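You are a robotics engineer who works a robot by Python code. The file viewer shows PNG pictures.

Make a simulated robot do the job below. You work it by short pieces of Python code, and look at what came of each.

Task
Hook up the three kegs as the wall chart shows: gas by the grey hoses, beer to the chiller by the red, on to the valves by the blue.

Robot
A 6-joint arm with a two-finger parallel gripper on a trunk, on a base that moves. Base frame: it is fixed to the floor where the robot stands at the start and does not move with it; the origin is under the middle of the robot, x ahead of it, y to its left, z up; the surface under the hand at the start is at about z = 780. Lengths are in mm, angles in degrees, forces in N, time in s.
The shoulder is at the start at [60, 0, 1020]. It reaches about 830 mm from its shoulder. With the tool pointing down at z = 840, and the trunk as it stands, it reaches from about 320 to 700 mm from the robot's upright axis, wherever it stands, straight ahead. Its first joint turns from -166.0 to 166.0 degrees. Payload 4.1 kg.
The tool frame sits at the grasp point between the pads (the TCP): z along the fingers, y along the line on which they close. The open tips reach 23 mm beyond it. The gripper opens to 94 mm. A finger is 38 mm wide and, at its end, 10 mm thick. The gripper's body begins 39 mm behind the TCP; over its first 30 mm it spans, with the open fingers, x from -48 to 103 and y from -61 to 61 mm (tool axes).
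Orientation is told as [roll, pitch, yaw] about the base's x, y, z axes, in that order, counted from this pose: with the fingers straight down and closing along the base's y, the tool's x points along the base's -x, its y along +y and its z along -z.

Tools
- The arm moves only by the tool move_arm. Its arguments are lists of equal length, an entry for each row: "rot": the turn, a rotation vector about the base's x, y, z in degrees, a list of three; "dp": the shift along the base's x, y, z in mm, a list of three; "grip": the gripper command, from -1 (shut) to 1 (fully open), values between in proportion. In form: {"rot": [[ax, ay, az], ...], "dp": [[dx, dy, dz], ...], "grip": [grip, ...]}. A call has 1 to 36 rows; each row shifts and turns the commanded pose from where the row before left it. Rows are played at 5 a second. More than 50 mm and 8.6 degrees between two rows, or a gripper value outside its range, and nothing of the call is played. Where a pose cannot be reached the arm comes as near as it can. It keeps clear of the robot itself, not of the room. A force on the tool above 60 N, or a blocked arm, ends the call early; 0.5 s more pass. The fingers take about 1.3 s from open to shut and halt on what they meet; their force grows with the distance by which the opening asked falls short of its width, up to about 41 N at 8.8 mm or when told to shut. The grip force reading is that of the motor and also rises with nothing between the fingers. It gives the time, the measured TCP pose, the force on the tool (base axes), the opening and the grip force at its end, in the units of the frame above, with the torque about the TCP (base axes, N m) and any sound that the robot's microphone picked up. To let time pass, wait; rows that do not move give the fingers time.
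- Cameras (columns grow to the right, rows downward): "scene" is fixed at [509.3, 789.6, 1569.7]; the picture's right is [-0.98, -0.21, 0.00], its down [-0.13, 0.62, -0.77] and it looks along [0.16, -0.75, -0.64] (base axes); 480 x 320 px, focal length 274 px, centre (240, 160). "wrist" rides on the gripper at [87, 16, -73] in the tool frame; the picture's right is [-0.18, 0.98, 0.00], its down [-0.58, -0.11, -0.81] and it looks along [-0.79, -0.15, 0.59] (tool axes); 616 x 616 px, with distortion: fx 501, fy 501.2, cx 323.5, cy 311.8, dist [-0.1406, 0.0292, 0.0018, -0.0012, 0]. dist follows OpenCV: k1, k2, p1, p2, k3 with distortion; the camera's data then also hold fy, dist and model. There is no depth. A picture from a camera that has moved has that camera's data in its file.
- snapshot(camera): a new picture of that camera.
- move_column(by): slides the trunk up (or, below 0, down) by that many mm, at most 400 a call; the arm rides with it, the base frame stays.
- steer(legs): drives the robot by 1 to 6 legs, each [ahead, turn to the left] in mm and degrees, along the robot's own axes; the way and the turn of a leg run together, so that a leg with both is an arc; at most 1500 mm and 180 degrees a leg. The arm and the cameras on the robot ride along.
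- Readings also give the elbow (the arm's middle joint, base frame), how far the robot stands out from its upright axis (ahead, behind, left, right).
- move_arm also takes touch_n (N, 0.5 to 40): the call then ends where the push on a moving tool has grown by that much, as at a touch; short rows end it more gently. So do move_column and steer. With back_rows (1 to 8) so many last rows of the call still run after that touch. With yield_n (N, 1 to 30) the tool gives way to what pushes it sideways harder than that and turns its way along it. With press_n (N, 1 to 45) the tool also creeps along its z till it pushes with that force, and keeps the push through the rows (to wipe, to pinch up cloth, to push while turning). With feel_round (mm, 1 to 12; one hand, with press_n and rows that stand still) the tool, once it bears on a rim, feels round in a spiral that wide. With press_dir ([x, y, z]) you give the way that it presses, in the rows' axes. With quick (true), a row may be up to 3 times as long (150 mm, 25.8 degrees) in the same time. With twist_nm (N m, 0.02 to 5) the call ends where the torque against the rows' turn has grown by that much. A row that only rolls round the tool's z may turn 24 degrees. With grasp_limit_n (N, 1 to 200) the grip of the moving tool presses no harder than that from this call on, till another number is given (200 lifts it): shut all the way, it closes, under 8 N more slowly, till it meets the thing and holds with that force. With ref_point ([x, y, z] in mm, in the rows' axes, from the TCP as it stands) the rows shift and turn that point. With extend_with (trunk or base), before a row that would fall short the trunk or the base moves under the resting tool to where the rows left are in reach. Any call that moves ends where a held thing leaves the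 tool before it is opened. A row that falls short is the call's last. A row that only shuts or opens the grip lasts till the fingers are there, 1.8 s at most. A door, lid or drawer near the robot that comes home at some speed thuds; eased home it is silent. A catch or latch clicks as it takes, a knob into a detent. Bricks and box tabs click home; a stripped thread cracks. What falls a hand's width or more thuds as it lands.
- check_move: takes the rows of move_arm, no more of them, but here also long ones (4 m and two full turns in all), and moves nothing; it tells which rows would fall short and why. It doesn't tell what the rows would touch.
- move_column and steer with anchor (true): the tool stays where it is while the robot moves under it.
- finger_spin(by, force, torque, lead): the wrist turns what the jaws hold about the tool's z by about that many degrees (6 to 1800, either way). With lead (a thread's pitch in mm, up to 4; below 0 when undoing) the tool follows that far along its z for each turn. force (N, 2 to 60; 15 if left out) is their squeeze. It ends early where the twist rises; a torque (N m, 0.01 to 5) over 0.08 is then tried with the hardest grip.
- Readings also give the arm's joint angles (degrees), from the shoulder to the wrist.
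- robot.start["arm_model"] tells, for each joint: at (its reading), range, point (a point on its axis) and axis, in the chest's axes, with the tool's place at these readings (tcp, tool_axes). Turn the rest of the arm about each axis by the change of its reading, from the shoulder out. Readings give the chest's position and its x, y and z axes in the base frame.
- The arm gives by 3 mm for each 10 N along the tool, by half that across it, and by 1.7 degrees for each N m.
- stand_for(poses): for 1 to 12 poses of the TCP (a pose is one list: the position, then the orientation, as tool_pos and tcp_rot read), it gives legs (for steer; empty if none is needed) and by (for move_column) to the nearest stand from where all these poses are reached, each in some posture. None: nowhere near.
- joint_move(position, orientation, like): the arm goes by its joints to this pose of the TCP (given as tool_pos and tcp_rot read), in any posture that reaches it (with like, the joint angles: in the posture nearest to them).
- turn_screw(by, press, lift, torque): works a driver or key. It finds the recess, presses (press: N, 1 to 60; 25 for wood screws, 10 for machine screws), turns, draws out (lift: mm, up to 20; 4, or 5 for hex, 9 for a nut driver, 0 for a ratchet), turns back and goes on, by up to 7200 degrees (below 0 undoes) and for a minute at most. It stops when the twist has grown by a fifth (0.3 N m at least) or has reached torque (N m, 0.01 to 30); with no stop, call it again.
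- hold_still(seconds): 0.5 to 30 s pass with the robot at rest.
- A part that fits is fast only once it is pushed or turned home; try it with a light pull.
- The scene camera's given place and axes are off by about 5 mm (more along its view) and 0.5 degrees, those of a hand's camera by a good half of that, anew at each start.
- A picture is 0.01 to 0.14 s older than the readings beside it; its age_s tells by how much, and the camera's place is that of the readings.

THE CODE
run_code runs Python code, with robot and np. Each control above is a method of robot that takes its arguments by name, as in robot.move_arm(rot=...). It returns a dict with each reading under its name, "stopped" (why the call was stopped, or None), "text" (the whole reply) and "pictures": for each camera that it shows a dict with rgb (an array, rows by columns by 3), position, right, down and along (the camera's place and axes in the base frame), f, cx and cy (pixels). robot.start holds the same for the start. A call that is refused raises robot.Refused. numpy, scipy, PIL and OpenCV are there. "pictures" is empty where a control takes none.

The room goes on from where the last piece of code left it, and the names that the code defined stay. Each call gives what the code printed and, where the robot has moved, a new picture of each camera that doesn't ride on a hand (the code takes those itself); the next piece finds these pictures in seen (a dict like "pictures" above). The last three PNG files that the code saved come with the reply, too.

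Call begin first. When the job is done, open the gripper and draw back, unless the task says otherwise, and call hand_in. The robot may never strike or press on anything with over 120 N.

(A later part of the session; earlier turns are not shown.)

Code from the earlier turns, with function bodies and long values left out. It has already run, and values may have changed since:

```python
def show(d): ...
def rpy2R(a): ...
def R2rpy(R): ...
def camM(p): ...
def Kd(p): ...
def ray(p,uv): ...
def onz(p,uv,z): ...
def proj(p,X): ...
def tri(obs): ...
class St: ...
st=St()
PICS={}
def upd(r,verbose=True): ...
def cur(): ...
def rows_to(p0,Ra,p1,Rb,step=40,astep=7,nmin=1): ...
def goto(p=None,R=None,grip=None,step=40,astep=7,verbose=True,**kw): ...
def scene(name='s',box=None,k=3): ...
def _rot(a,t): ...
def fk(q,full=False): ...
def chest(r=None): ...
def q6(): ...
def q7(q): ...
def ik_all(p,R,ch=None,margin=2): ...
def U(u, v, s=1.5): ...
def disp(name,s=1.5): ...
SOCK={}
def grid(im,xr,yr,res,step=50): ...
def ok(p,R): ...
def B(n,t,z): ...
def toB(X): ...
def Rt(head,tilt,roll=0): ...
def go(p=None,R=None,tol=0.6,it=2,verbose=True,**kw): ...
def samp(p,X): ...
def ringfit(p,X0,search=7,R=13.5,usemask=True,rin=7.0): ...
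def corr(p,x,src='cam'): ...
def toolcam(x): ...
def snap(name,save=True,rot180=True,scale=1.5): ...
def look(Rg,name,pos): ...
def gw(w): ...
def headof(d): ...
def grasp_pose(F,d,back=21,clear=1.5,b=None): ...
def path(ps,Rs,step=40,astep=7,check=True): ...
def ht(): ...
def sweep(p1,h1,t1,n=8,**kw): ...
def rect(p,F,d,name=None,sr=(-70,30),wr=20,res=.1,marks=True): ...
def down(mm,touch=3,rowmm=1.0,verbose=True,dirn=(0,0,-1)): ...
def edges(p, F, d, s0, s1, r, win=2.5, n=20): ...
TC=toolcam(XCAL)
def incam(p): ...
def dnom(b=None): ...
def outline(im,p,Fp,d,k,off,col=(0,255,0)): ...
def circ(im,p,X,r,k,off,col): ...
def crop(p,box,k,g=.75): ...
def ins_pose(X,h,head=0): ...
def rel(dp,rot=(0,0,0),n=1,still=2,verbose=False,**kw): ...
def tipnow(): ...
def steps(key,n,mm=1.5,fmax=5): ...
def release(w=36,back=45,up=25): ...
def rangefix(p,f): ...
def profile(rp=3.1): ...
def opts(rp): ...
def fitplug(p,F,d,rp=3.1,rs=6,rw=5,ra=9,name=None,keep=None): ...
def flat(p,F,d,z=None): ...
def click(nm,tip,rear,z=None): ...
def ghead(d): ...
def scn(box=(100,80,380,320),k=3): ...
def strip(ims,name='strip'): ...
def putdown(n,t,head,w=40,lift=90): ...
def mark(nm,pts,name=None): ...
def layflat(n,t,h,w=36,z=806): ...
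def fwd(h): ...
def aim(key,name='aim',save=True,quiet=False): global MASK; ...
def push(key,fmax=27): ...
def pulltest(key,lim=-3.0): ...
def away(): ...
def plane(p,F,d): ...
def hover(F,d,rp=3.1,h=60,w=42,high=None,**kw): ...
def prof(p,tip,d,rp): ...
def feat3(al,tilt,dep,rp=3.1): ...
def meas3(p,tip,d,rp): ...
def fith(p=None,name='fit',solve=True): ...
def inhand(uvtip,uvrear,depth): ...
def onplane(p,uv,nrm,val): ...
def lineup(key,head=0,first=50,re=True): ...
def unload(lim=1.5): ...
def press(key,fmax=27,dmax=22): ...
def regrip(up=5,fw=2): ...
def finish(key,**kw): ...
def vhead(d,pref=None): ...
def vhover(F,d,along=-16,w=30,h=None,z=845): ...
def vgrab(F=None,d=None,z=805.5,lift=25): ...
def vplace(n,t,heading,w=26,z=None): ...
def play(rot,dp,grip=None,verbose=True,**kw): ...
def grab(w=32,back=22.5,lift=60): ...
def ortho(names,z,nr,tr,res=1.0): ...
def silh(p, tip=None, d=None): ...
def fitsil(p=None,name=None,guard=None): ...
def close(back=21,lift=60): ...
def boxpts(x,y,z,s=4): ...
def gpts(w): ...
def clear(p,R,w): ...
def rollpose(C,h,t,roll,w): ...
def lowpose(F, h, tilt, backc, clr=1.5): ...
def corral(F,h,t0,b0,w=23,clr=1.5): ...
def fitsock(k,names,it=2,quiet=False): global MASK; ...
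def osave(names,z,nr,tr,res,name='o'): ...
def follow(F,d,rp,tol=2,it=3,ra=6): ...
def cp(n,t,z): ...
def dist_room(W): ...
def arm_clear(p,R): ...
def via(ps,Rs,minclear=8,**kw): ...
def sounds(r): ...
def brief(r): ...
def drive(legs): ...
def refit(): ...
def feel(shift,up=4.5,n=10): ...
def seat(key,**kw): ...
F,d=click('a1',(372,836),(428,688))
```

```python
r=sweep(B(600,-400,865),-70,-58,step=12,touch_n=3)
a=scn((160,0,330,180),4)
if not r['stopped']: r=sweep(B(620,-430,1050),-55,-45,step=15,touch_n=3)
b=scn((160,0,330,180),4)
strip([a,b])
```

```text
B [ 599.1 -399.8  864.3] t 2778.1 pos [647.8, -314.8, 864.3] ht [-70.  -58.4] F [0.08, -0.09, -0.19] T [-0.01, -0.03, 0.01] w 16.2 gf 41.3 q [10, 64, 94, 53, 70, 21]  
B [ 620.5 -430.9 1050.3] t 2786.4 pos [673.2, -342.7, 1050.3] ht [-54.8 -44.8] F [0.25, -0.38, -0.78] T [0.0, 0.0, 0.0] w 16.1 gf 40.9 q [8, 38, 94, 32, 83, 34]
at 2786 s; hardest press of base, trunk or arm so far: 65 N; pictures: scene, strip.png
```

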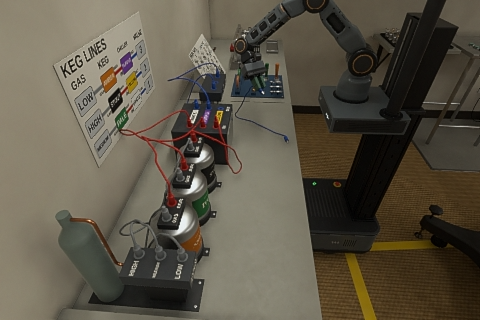

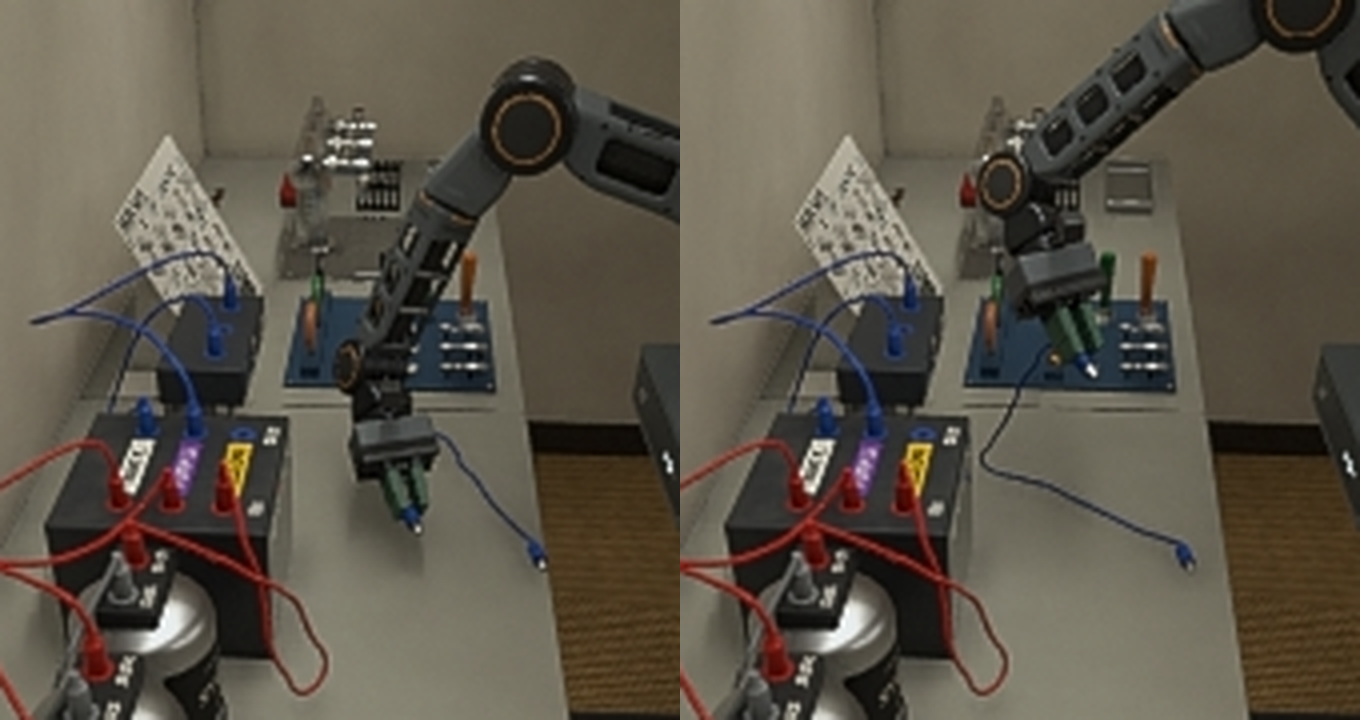

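```python
r=sweep(B(620,-470,1260),-30,-25,step=15,touch_n=3)
a=scn((160,0,330,180),4)
if not r['stopped']: r=sweep(B(610,-500,1280),30,-15,step=15,astep=4,touch_n=3)
if not r['stopped']: r=sweep(B(630,-520,1260),85,-10,step=15,astep=4,touch_n=3)
b=scn((160,0,330,180),4)
strip([a,b])
```

```text
B [ 618.6 -469.6 1259.9] t 2795.5 pos [676.6, -381.3, 1259.9] ht [-30.4 -25.2] F [0.01, 0.06, -1.06] T [0.0, 0.01, 0.02] w 16.3 gf 40.8 q [5, 22, 76, 12, 105, 27]  
B [ 612.  -499.9 1279.3] t 2800.2 pos [674.2, -412.2, 1279.3] ht [ 30.1 -14.7] F [-0.25, -0.2, -0.57] T [-0.01, 0.02, 0.02] w 15.9 gf 41.2 q [2, 14, 81, -8, 97, -30]  
B [ 628.5 -519.7 1261.9] t 2804.0 pos [693.2, -429.6, 1261.9] ht [ 85.1 -10. ] F [0.17, -0.13, -0.6] T [-0.04, -0.02, -0.03] w 15.9 gf 41.4 q [3, 11, 88, -10, 82, -86]
at 2805 s; hardest press of base, trunk or arm so far: 65 N; pictures: scene, strip.png
```

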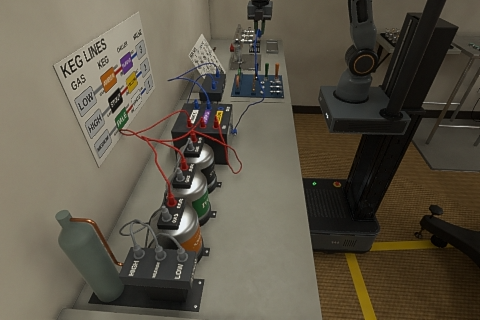

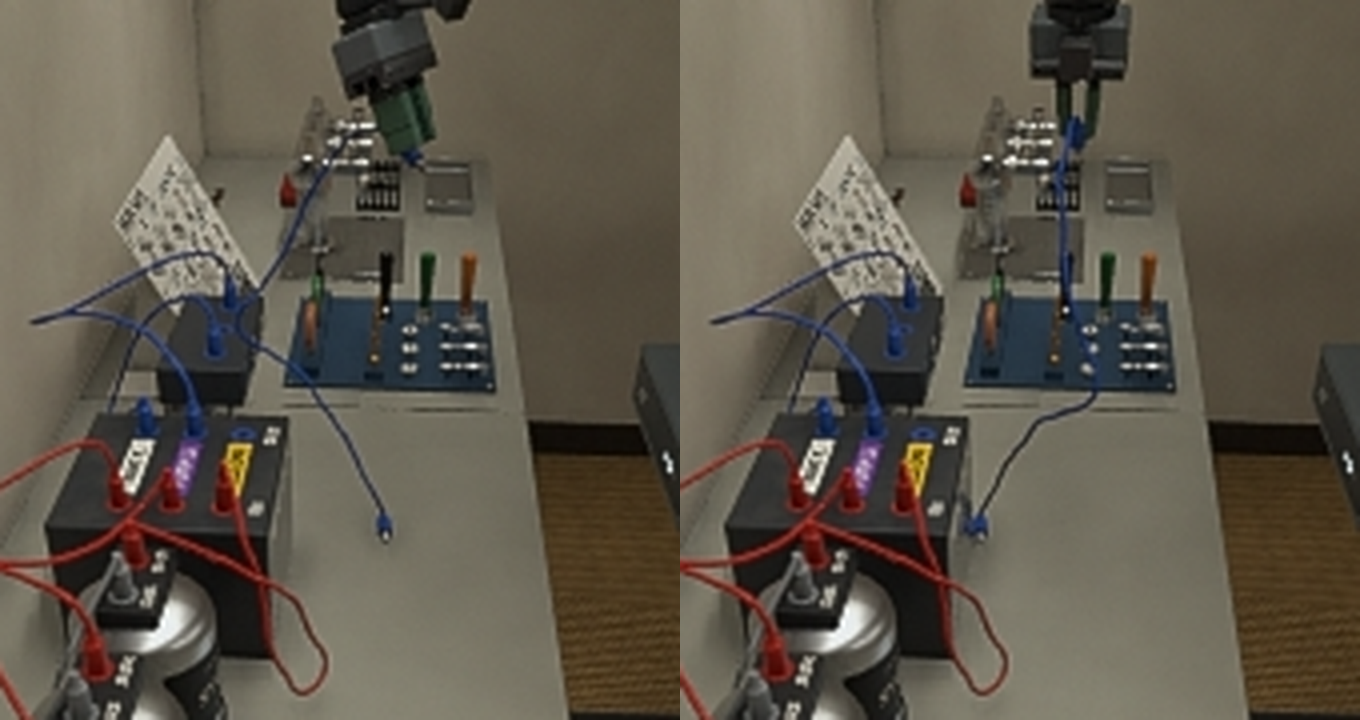

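```python
r=sweep(B(540,-540,1290),85,-10,step=12,touch_n=3)
a=scn((160,0,330,180),4)
if not r['stopped']: r=sweep(B(550,-540,1130),85,-10,step=12,touch_n=3)
b=scn((160,0,330,180),4)
strip([a,b]); snap('g')
```

```text
B [ 542.1 -541.8 1290.9] t 2809.5 pos [610.6, -463.2, 1290.9] ht [ 85. -10.] F [-0.04, -0.02, -0.09] T [-0.06, 0.01, -0.01] w 16.4 gf 41.4 q [7, -5, 102, -10, 84, -90]  
B [ 549.9 -538.  1127.7] t 2816.6 pos [617.8, -458.4, 1127.7] ht [85.2 -9.8] F [-0.18, 0.16, -0.66] T [-0.03, -0.04, -0.02] w 16.4 gf 40.6 q [6, 4, 121, -12, 56, -83]
at 2817 s; hardest press of base, trunk or arm so far: 65 N; pictures: scene, strip.png, g.png
```

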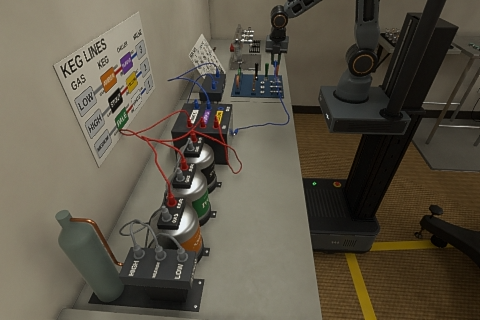

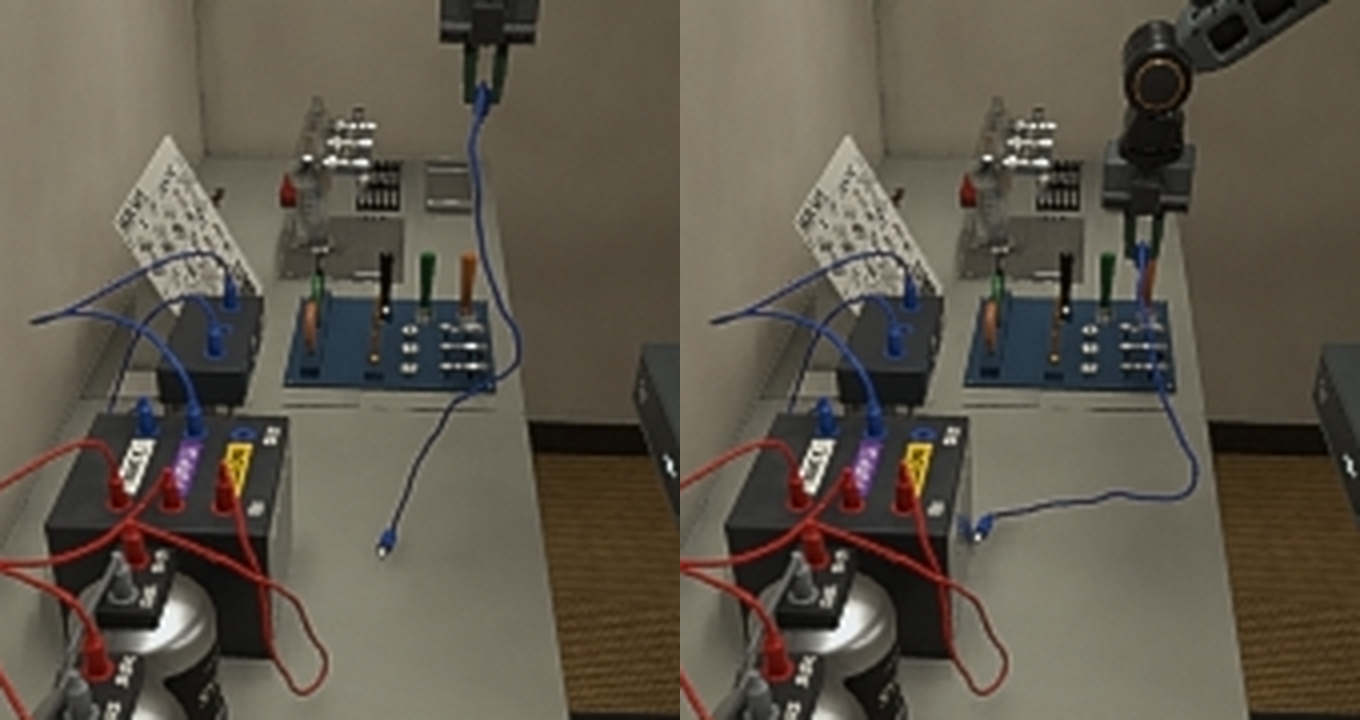

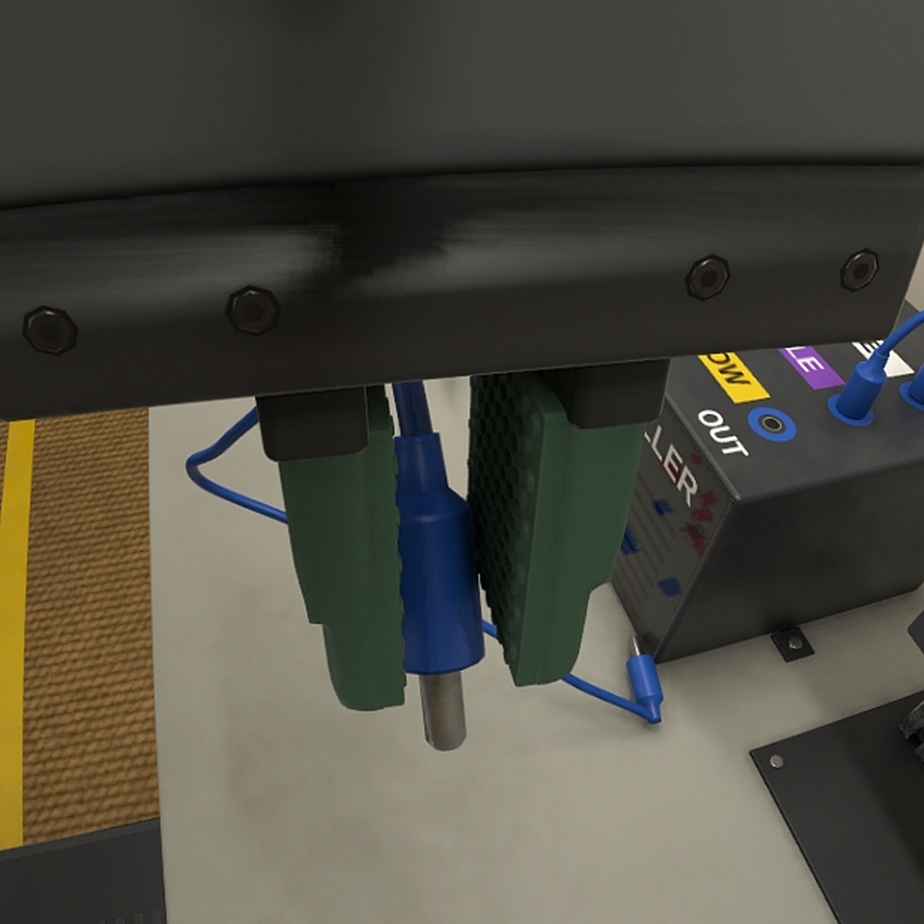

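```python
r=sweep(B(590,-520,1300),85,-10,step=15,touch_n=3)
if not r['stopped']: r=sweep(B(590,-480,1310),0,-10,step=15,astep=4,touch_n=3)
if not r['stopped']: r=sweep(B(650,-400,1300),-85,-5,step=15,astep=4,touch_n=3)
a=scn((160,0,330,180),4)
drive([[60,0]])
if not r['stopped']: r=sweep(B(690,-375,1170),-85,15,step=12,touch_n=3)
b=scn((160,0,330,180),4)
strip([a,b])
```

```text
B [ 588.  -518.7 1301.7] t 2824.4 pos [653.0, -434.1, 1301.7] ht [ 85.3 -10. ] F [0.08, -0.02, -0.04] T [-0.01, -0.02, -0.03] w 16.5 gf 41.5 q [3, 3, 91, -10, 87, -86]  
B [ 590.5 -481.5 1308.7] t 2830.2 pos [650.4, -396.9, 1308.7] ht [ -0.3 -10.3] F [-0.14, 0.08, -0.64] T [0.04, 0.05, 0.03] w 16.5 gf 41.4 q [2, 9, 82, 0, 99, 0]  
B [ 650.9 -400.4 1300.2] t 2836.1 pos [699.2, -308.4, 1300.2] ht [-85.  -5.] F [-0.2, 0.01, -0.42] T [0.02, 0.01, 0.03] w 16.5 gf 41.6 q [-6, 16, 75, 5, 89, 93]  
t 2838.9 pos [699.2, -308.9, 1300.4] ht [-84.9  -5. ] F [-0.1, -0.3, -1.0] T [0.03, 0.05, 0.01] w 16.5 gf 41.6 q [-7, 4, 89, 5, 86, 93]  
[ 198.3 -476.  1153. ] [260.0, -447.8, 9.3]
B [ 688.1 -374.7 1168.8] t 2845.4 pos [732.6, -277.8, 1168.8] ht [-85.3  15.1] F [0.27, 0.33, -0.38] T [0.02, 0.02, -0.01] w 16.5 gf 41.0 q [-17, 18, 96, -16, 71, 110]
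at 2845 s; hardest press of base, trunk or arm so far: 65 N; pictures: scene, strip.png
```

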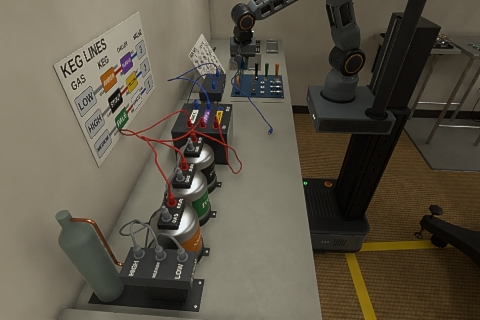

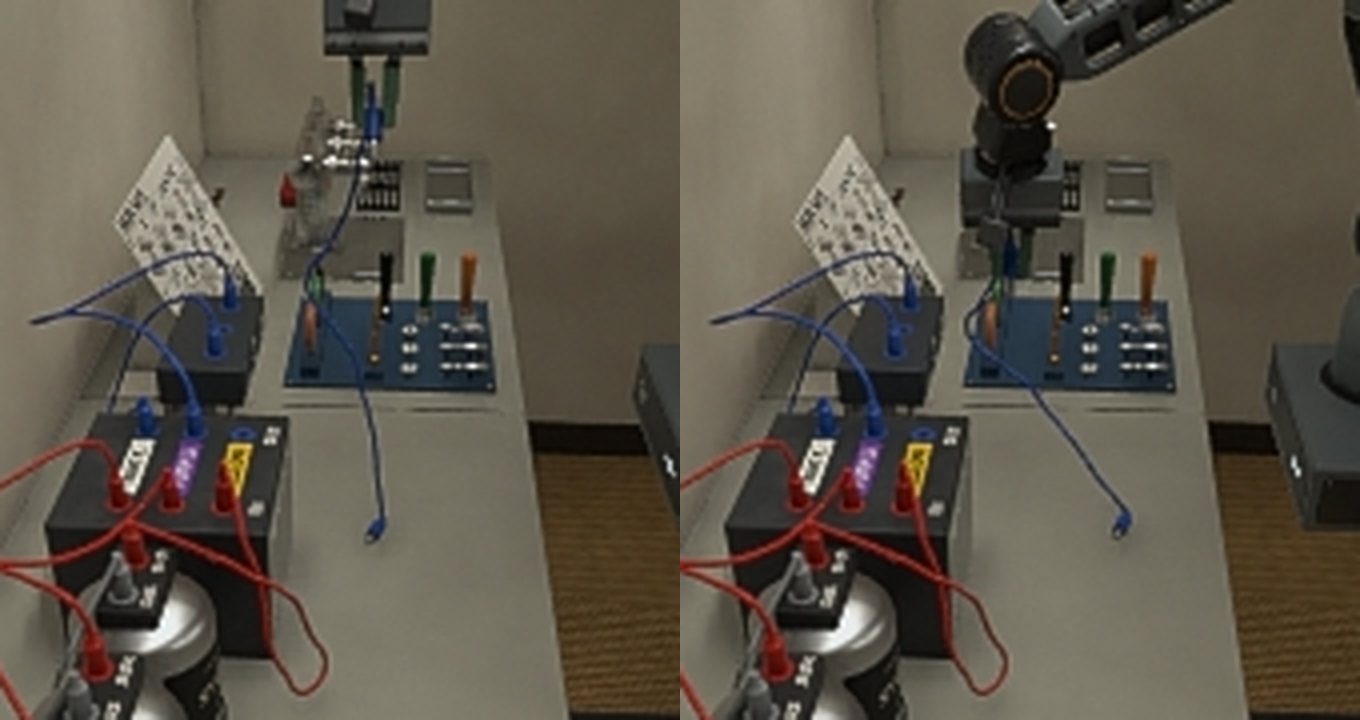

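```python
SOCK['Y_out']=B(789,-379.6,949.4)
r=sweep(B(700,-370,1060),-70,30,step=12,touch_n=3)
a=scn((160,0,330,180),4)
if not r['stopped']: r=via(*zip(ins_pose(SOCK['Y_out'],50,-55)),step=10,touch_n=3)
b=scn((160,0,330,180),4)
strip([a,b]); snap('g')
```

```text
B [ 700.7 -370.4 1061.1] t 2850.3 pos [744.5, -271.9, 1061.1] ht [-69.9  30.1] F [0.28, -0.42, -0.93] T [0.06, -0.02, 0.02] w 16.5 gf 41.1 q [-23, 28, 104, -37, 57, 117]  
B [ 777.5 -363.9 1049.2] t 2854.2 pos [819.7, -255.0, 1049.2] ht [-55.3  31.9] F [0.12, -0.12, -0.44] T [0.06, -0.01, 0.04] w 16.5 gf 40.7 q [-21, 37, 91, -41, 52, 103]
at 2854 s; hardest press of base, trunk or arm so far: 65 N; pictures: scene, strip.png, g.png
```

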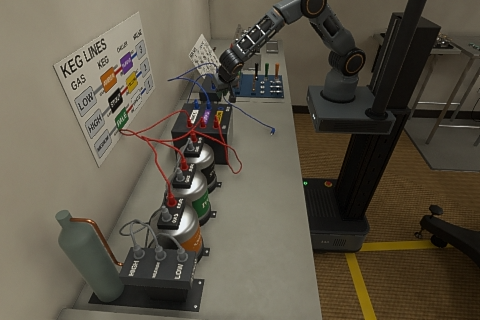

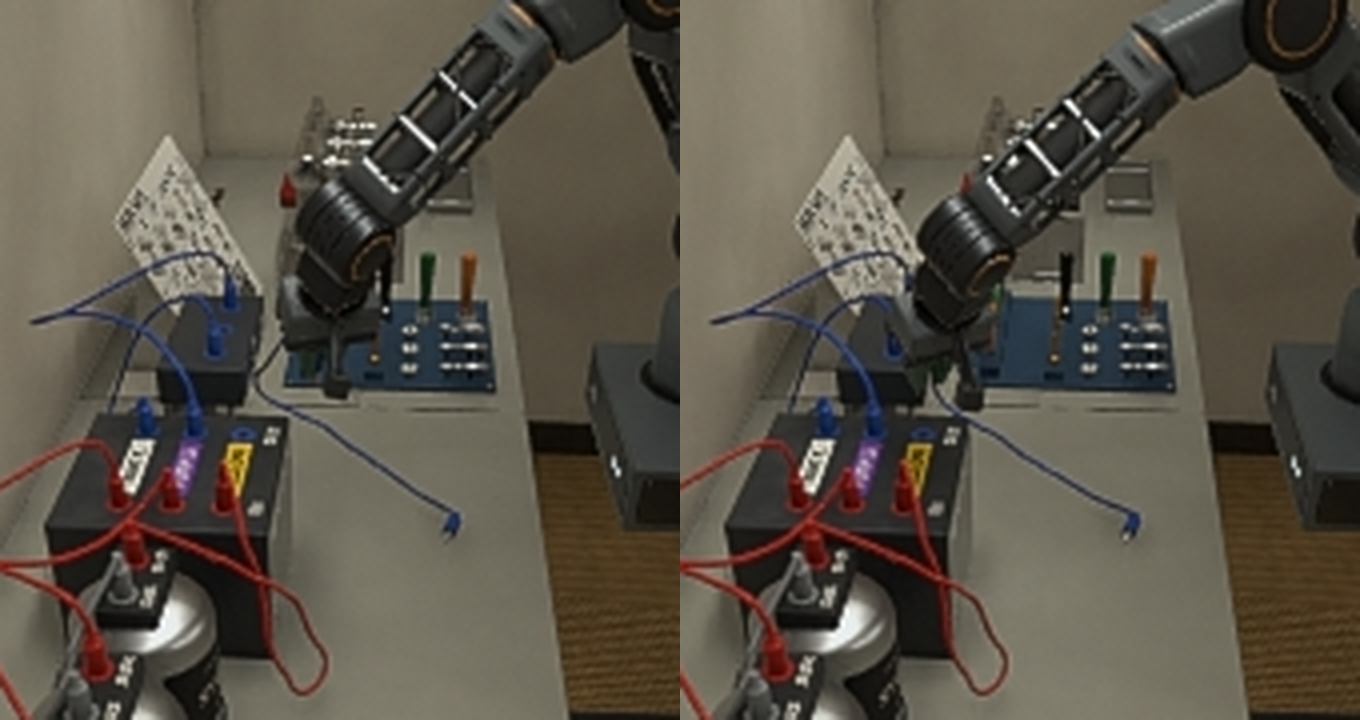

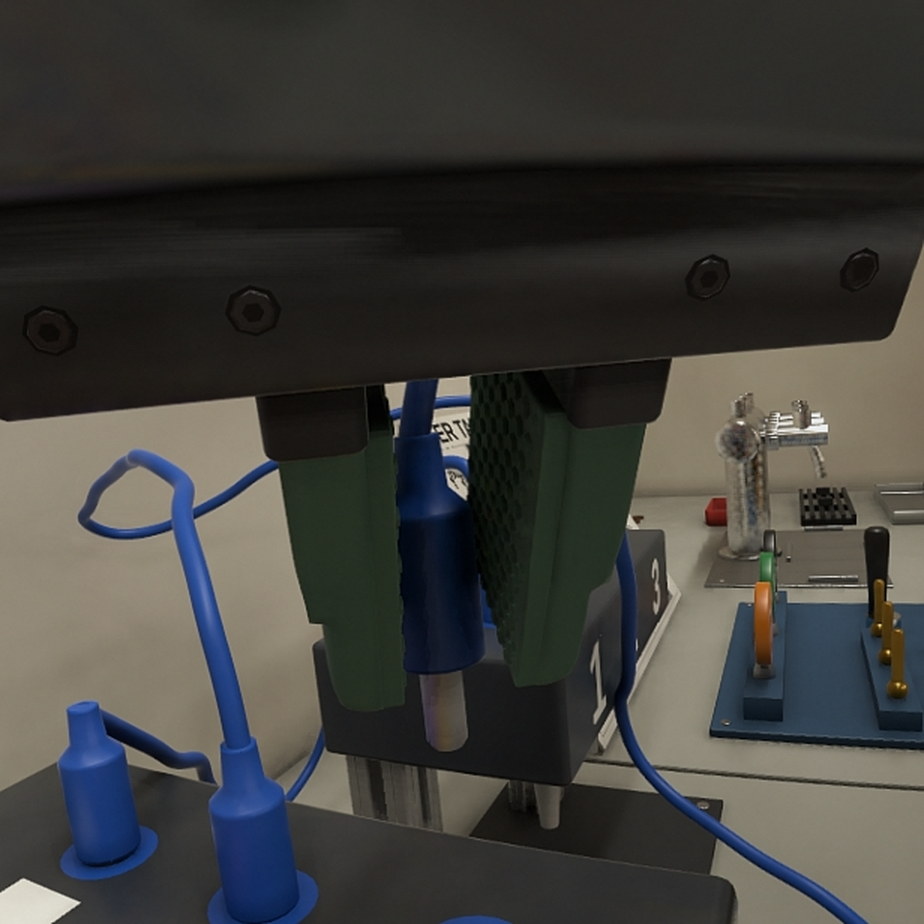

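```python
_refit0=refit
def refit():
    _refit0(); v=st.tip-TC['position']; st.tip=st.tip+1.3*v/np.linalg.norm(v)
lineup('Y_out',head=-55,first=0,re=True)
scn((160,20,330,200),5).save('s.png')
```

```text
tilt 2.8  tip [10.7  0.9 52.1] along 40.1 side -0.6 q 0.63 1.17
ring (array([ 789. , -381.1,  949.6]), 'R 13.29 sc 0.86 n 72') tip-socket [-0.8  1.5 20.6] dir [-0.1 -0.2]
ring (array([ 790.4, -379.4,  948.3]), 'R 13.08 sc 0.81 n 72') tip-socket [0.  0.2 9.6] dir [-0.1 -0.2]
ring (array([ 789.6, -380. ,  948.7]), 'R 13.14 sc 0.81 n 72') tip-socket [ 0.7 -0.7  6.5] dir [-0.  -0.3]
at 2859 s; hardest press of base, trunk or arm so far: 65 N; pictures: scene, aim.png, s.png
```

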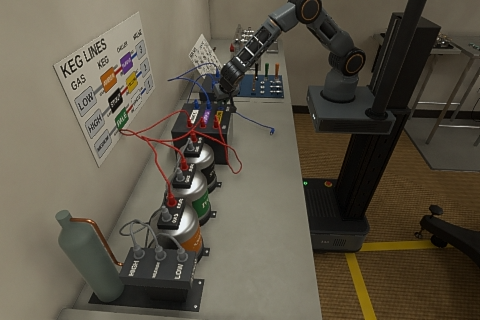

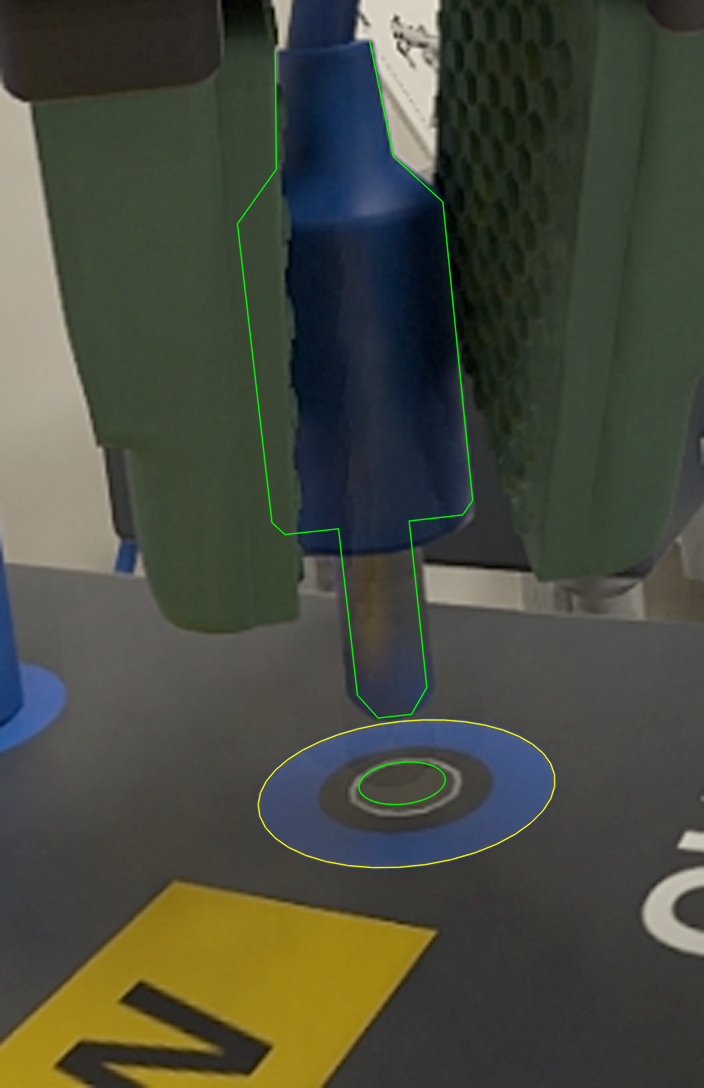

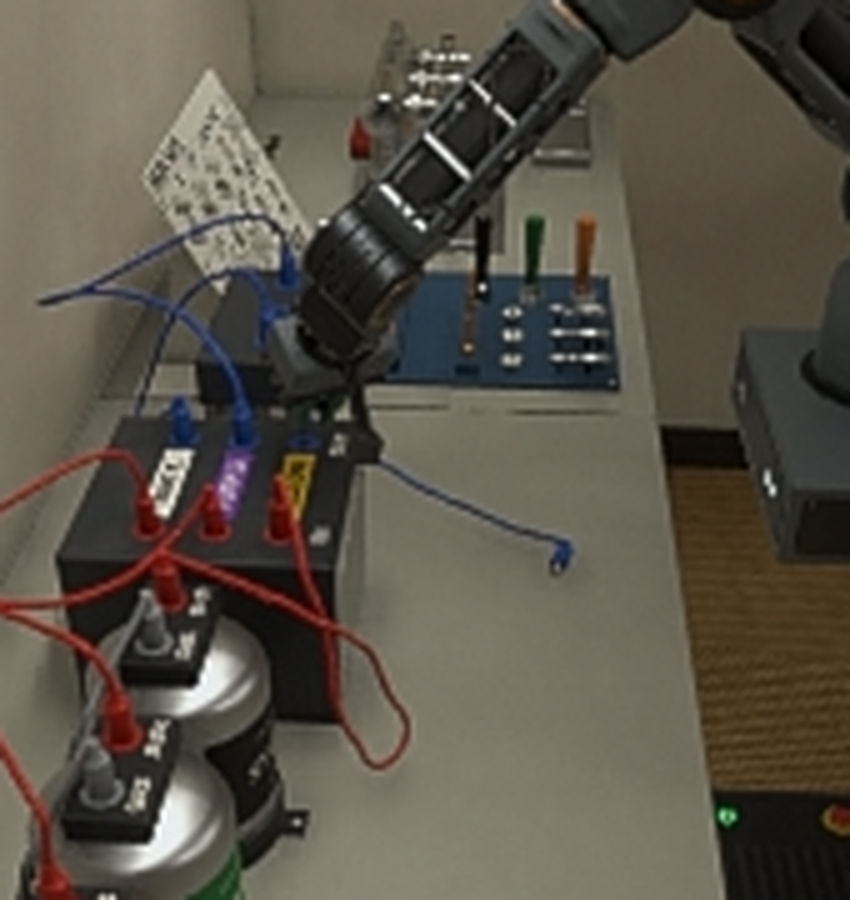

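```python
print(finish('Y_out',w=32,back=22,up=50))
scn((160,20,330,200),5).save('s.png')
```

```text
ring (array([ 789.5, -380.3,  948.9]), 'R 13.18 sc 0.74 n 62') tip-socket [0.7 0.5 4.1] dir [-0.  -0.3]
-2.4:[0, 0, -1] -0.9:[0, 0, 0] 0.1:[0, 0, 0] 2.0:[0, 0, 0] 4.3:[-1, 0, 0] 4.8:[-2, -2, 3] 6.3:[-3, -1, 5] 9.0:[0, -1, 3] 11.2:[1, -1, 3] 11.6:[2, -1, 5] 11.5:[0, 0, 7] 13.1:[-1, 1, 11] 14.6:[-2, -2, 14] 17.2:[-1, -2, 11]['heard: snap']
SNAP
home 17.7 [-1.47, -0.56, 11.82] []
pull -0.0:2.1 -0.0:0.2 -1.2:-2.4 -1.1:-6.4
t 2880.3 pos [804.0, -238.8, 1029.1] ht [-54.8  32.7] F [0.34, -0.03, -0.13] T [0.03, 0.03, -0.03] w 32.3 gf 0.0 q [-23, 38, 94, -44, 50, 109]  
True
at 2880 s; hardest press of base, trunk or arm so far: 65 N; pictures: scene, done.png, s.png
```

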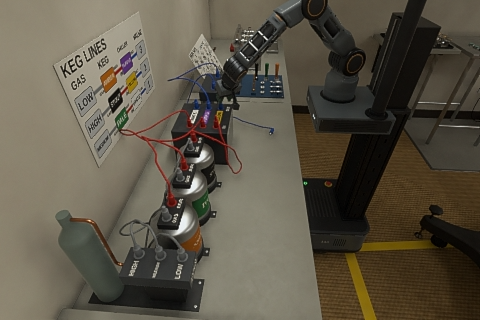

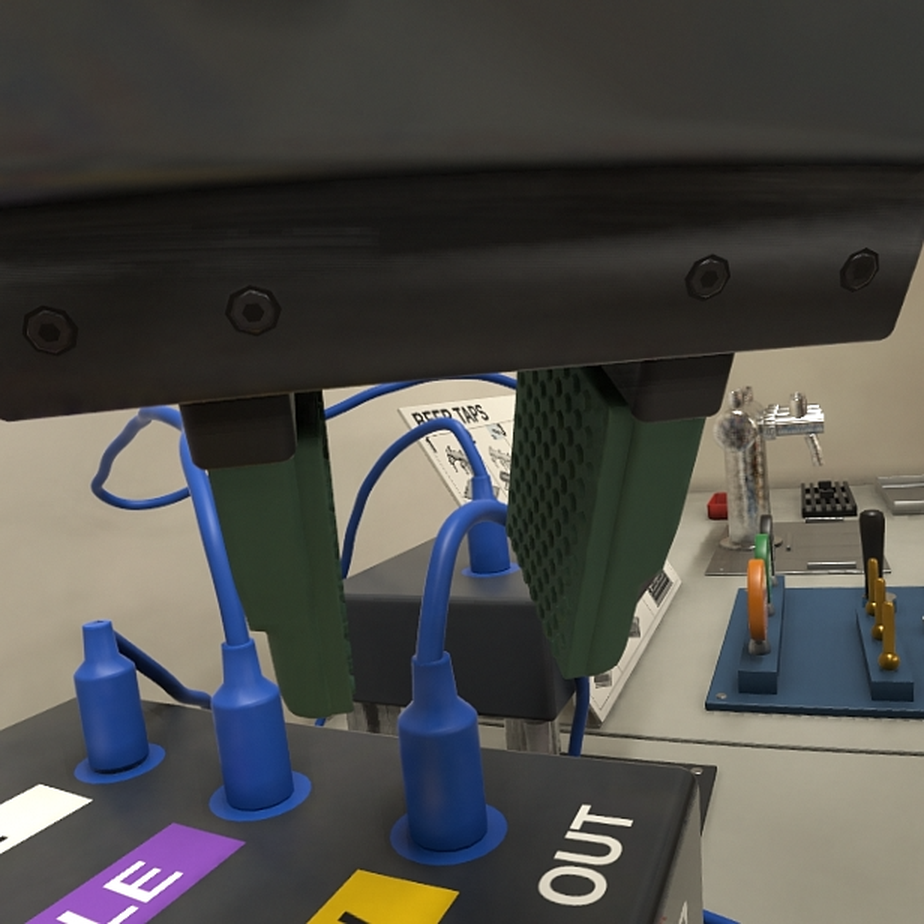

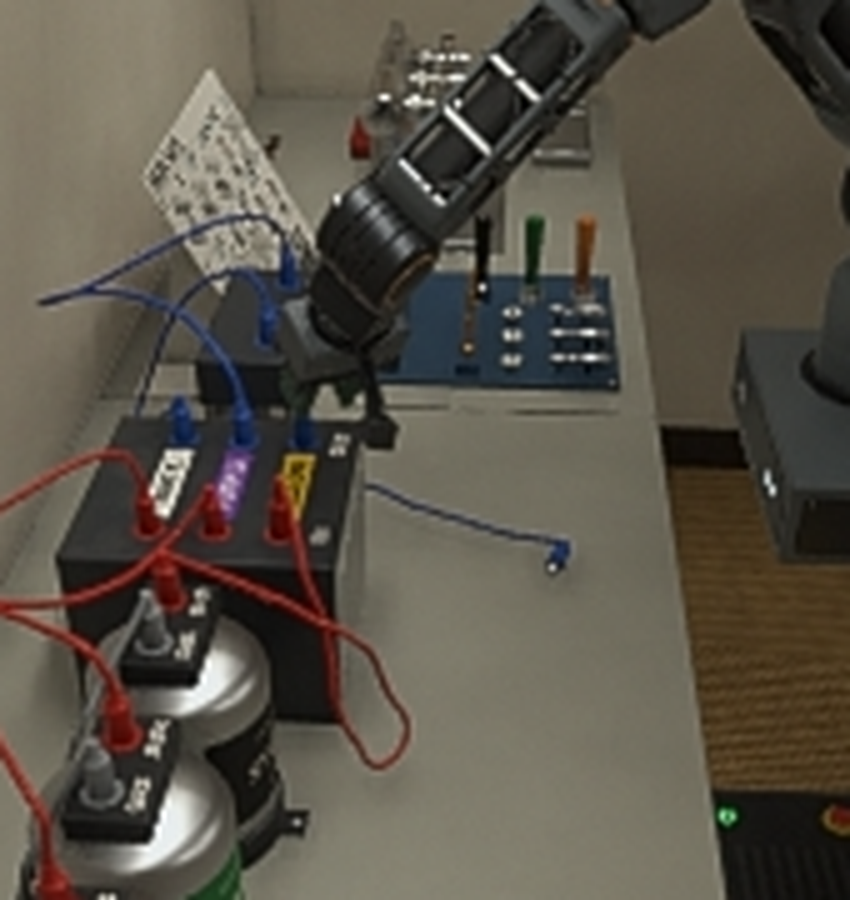

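```python
sweep(B(740,-335,1110),-55,25,step=15,verbose=False)
sweep(B(620,-400,1080),-55,-10,step=25,verbose=False)
drive([[-60,0]])
sweep(B(560,-450,960),-80,-35,step=25)
snap('a1')
sweep(B(590,-470,960),-20,-25,step=25)
snap('a2')
scn((160,20,330,200),5).save('s.png')
```

```text
t 2886.4 pos [664.5, -316.9, 1080.3] ht [-55.1  -9.8] F [0.1, -0.8, 0.8] T [0.0, -0.01, 0.01] w 32.3 gf 0.0 q [-5, 22, 106, 10, 58, 56]  
[ 137.3 -477.4 1152.8] [199.9, -452.4, 9.4]
B [ 560.8 -451.5  961. ] t 2888.5 pos [616.9, -371.2, 961.0] ht [-79.9 -35.2] F [0.11, -0.25, -0.25] T [0.0, 0.0, 0.03] w 32.3 gf 0.1 q [12, 35, 119, 44, 50, 33]  
B [ 589.  -469.9  958.3] t 2892.2 pos [647.3, -385.6, 958.3] ht [-20.2 -25.2] F [-0.33, -0.05, -0.25] T [0.01, 0.02, 0.02] w 32.3 gf 0.0 q [4, 41, 102, 9, 61, 12]
at 2892 s; hardest press of base, trunk or arm so far: 65 N; pictures: scene, a1.png, a2.png, s.png
```

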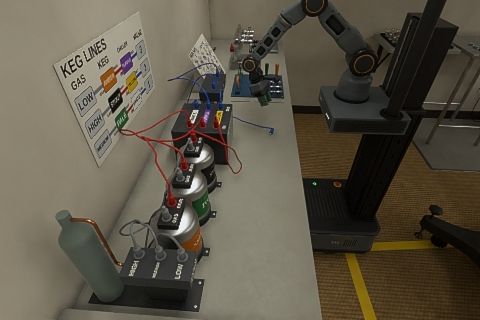

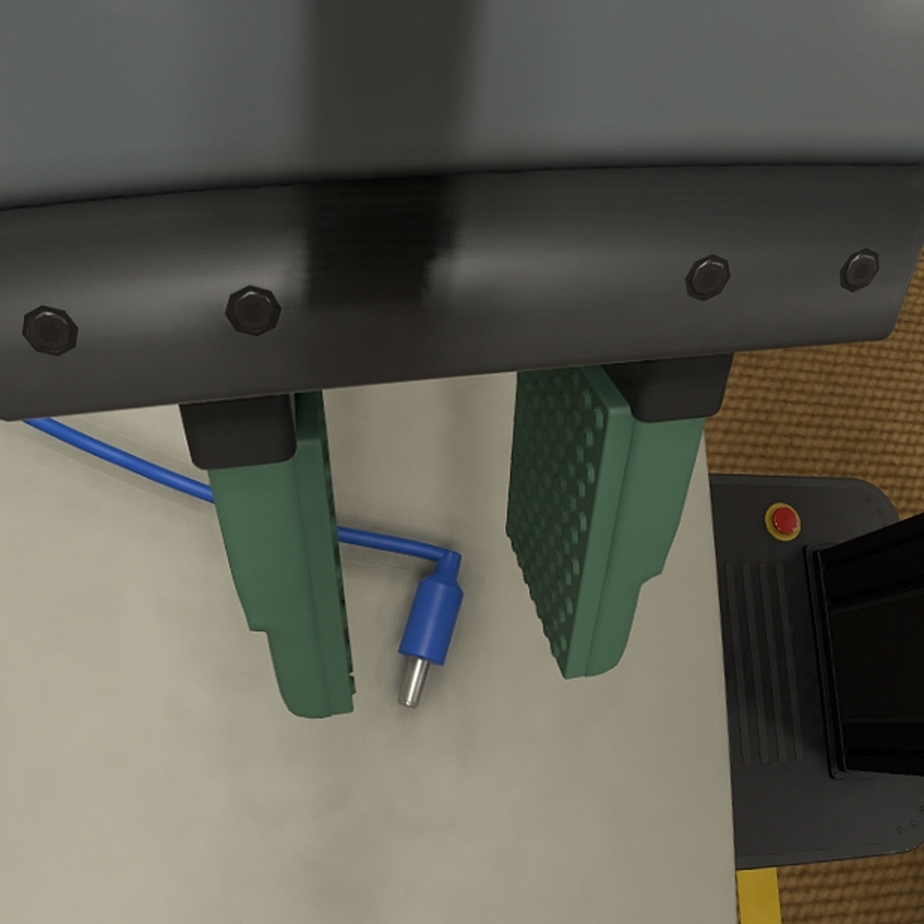

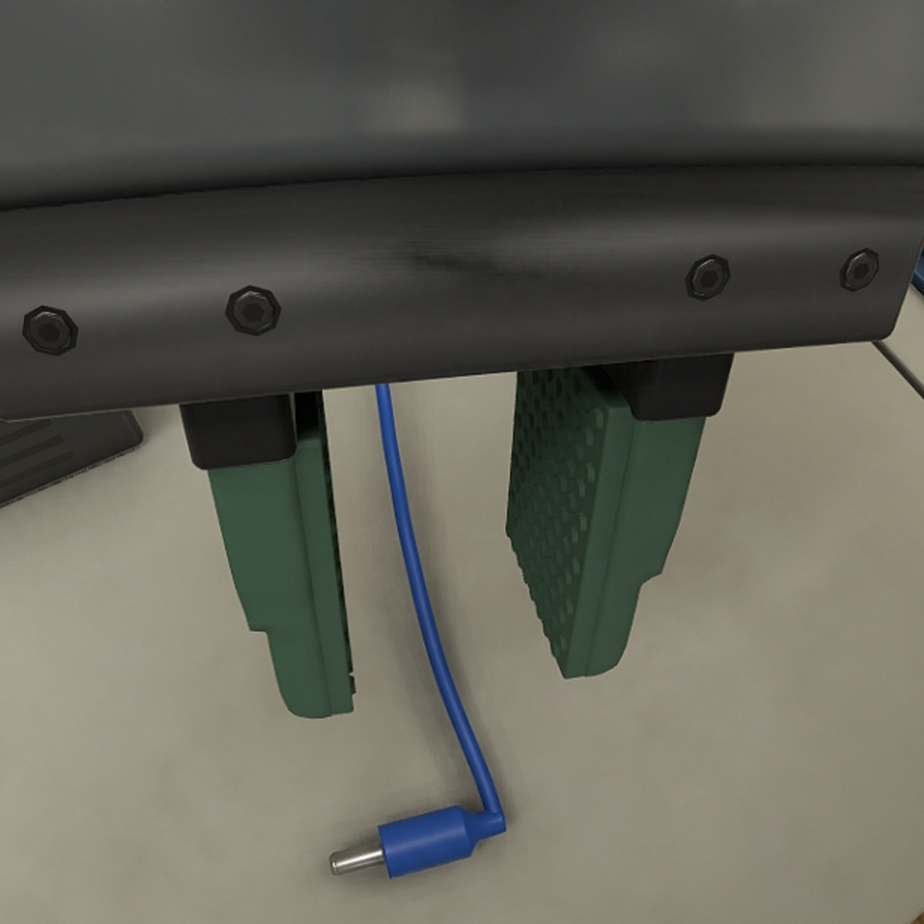

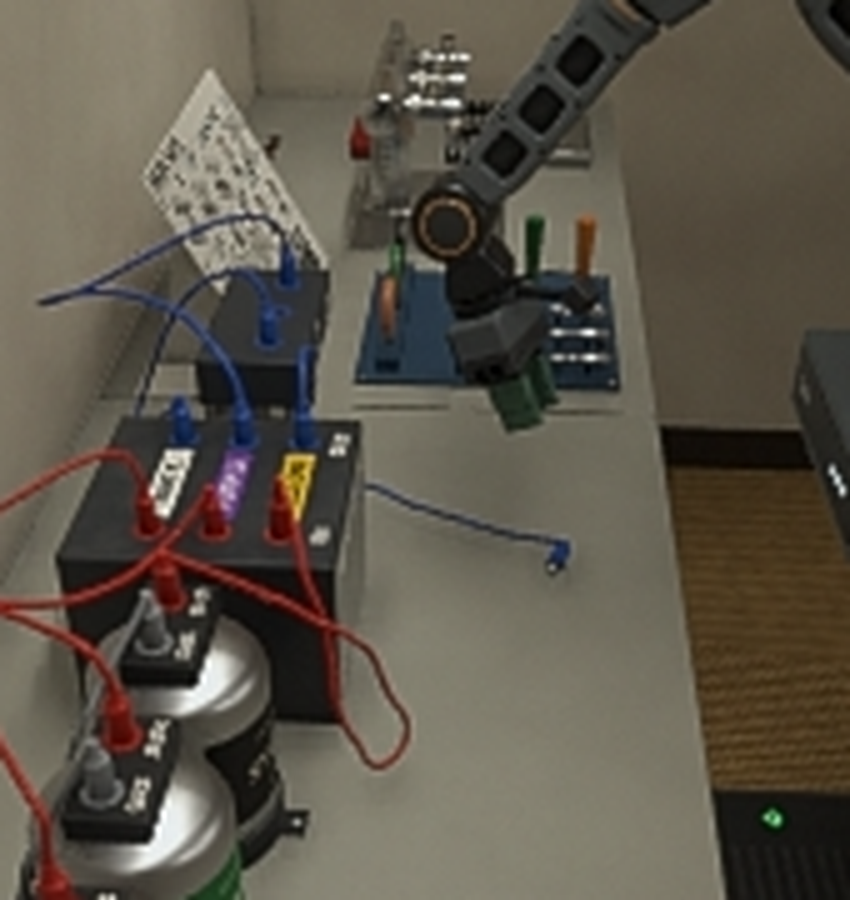

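```python
F,d=click('a1',(407,706),(452,552))
F2,d2=click('a2',(331,865),(505,821))
X1,e1=tri([(PICS['a1'],U(407,706)),(PICS['a2'],U(331,865))]); X2,e2=tri([(PICS['a1'],U(452,552)),(PICS['a2'],U(505,821))])
print(toB(X1),toB(X2),e1,e2)
sweep(B(550,-460,940),ghead(d),-50,step=25,grip=gw(28),verbose=False)
hover(F,d,rp=3.9,w=28)
```

```text
plug F [ 550.2 -439.5  788. ] head 75.2 len 59.7
plug F [ 548.9 -441.1  788. ] head 74.2 len 60.3
[ 553.8 -422.6  773.8] [ 536.  -486.1  759.9] [array([0.3, 0.5]), array([ 0.3, -0.6])] [array([0.2, 0.3]), array([ 0.2, -0.4])]
fit [ 0.4 -0.7  0.3] 0.365 [ 550.9 -439.3  788. ] 75.5
at 2899 s; hardest press of base, trunk or arm so far: 65 N; pictures: scene, hv.png, fit.png
```

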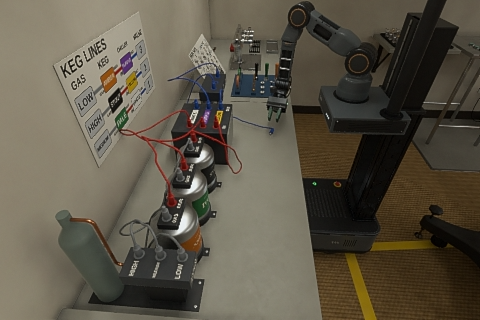

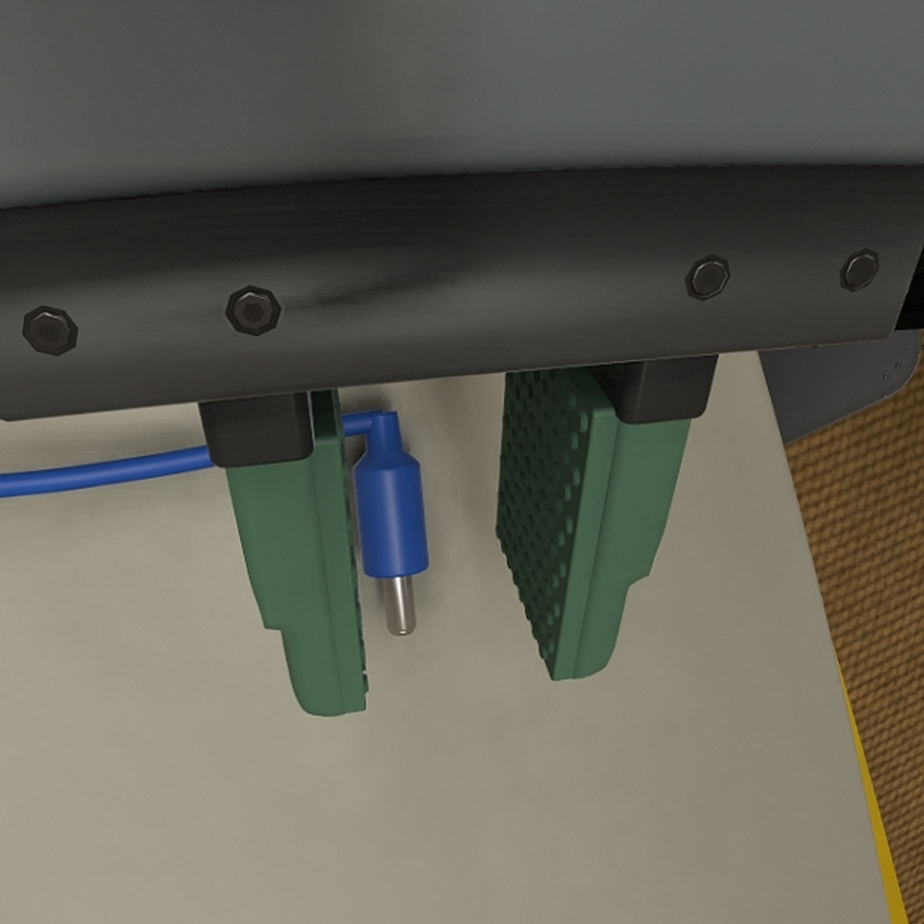

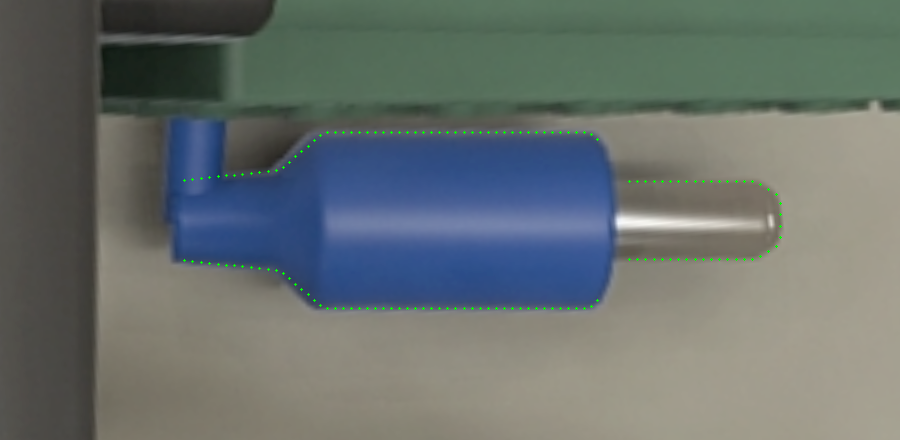

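```python
grab(w=27,back=20,lift=40)
snap('g')
scn((160,20,330,200),5).save('s.png')
```

```text
fit [-0.  -0.6 -0.2] 0.371
  [stop] stopped in row 10: the force on the tool changed by as much 
corner z 779.6 F [1.0, 0.2, 0.5]
width 16.3 [0.06, 0.23, -0.06]
t 2907.8 pos [601.4, -391.6, 849.1] ht [-104.8  -59.9] F [-0.18, 0.16, 0.53] T [-0.01, -0.03, 0.0] w 16.3 gf 40.9 q [26, 61, 117, 79, 60, 2]  
tilt 1.8  tip [ 9.5  0.4 51.6] along 39.1 side -1.4 q 0.59 1.06
at 2908 s; hardest press of base, trunk or arm so far: 65 N; pictures: scene, fit.png, g.png, s.png
```

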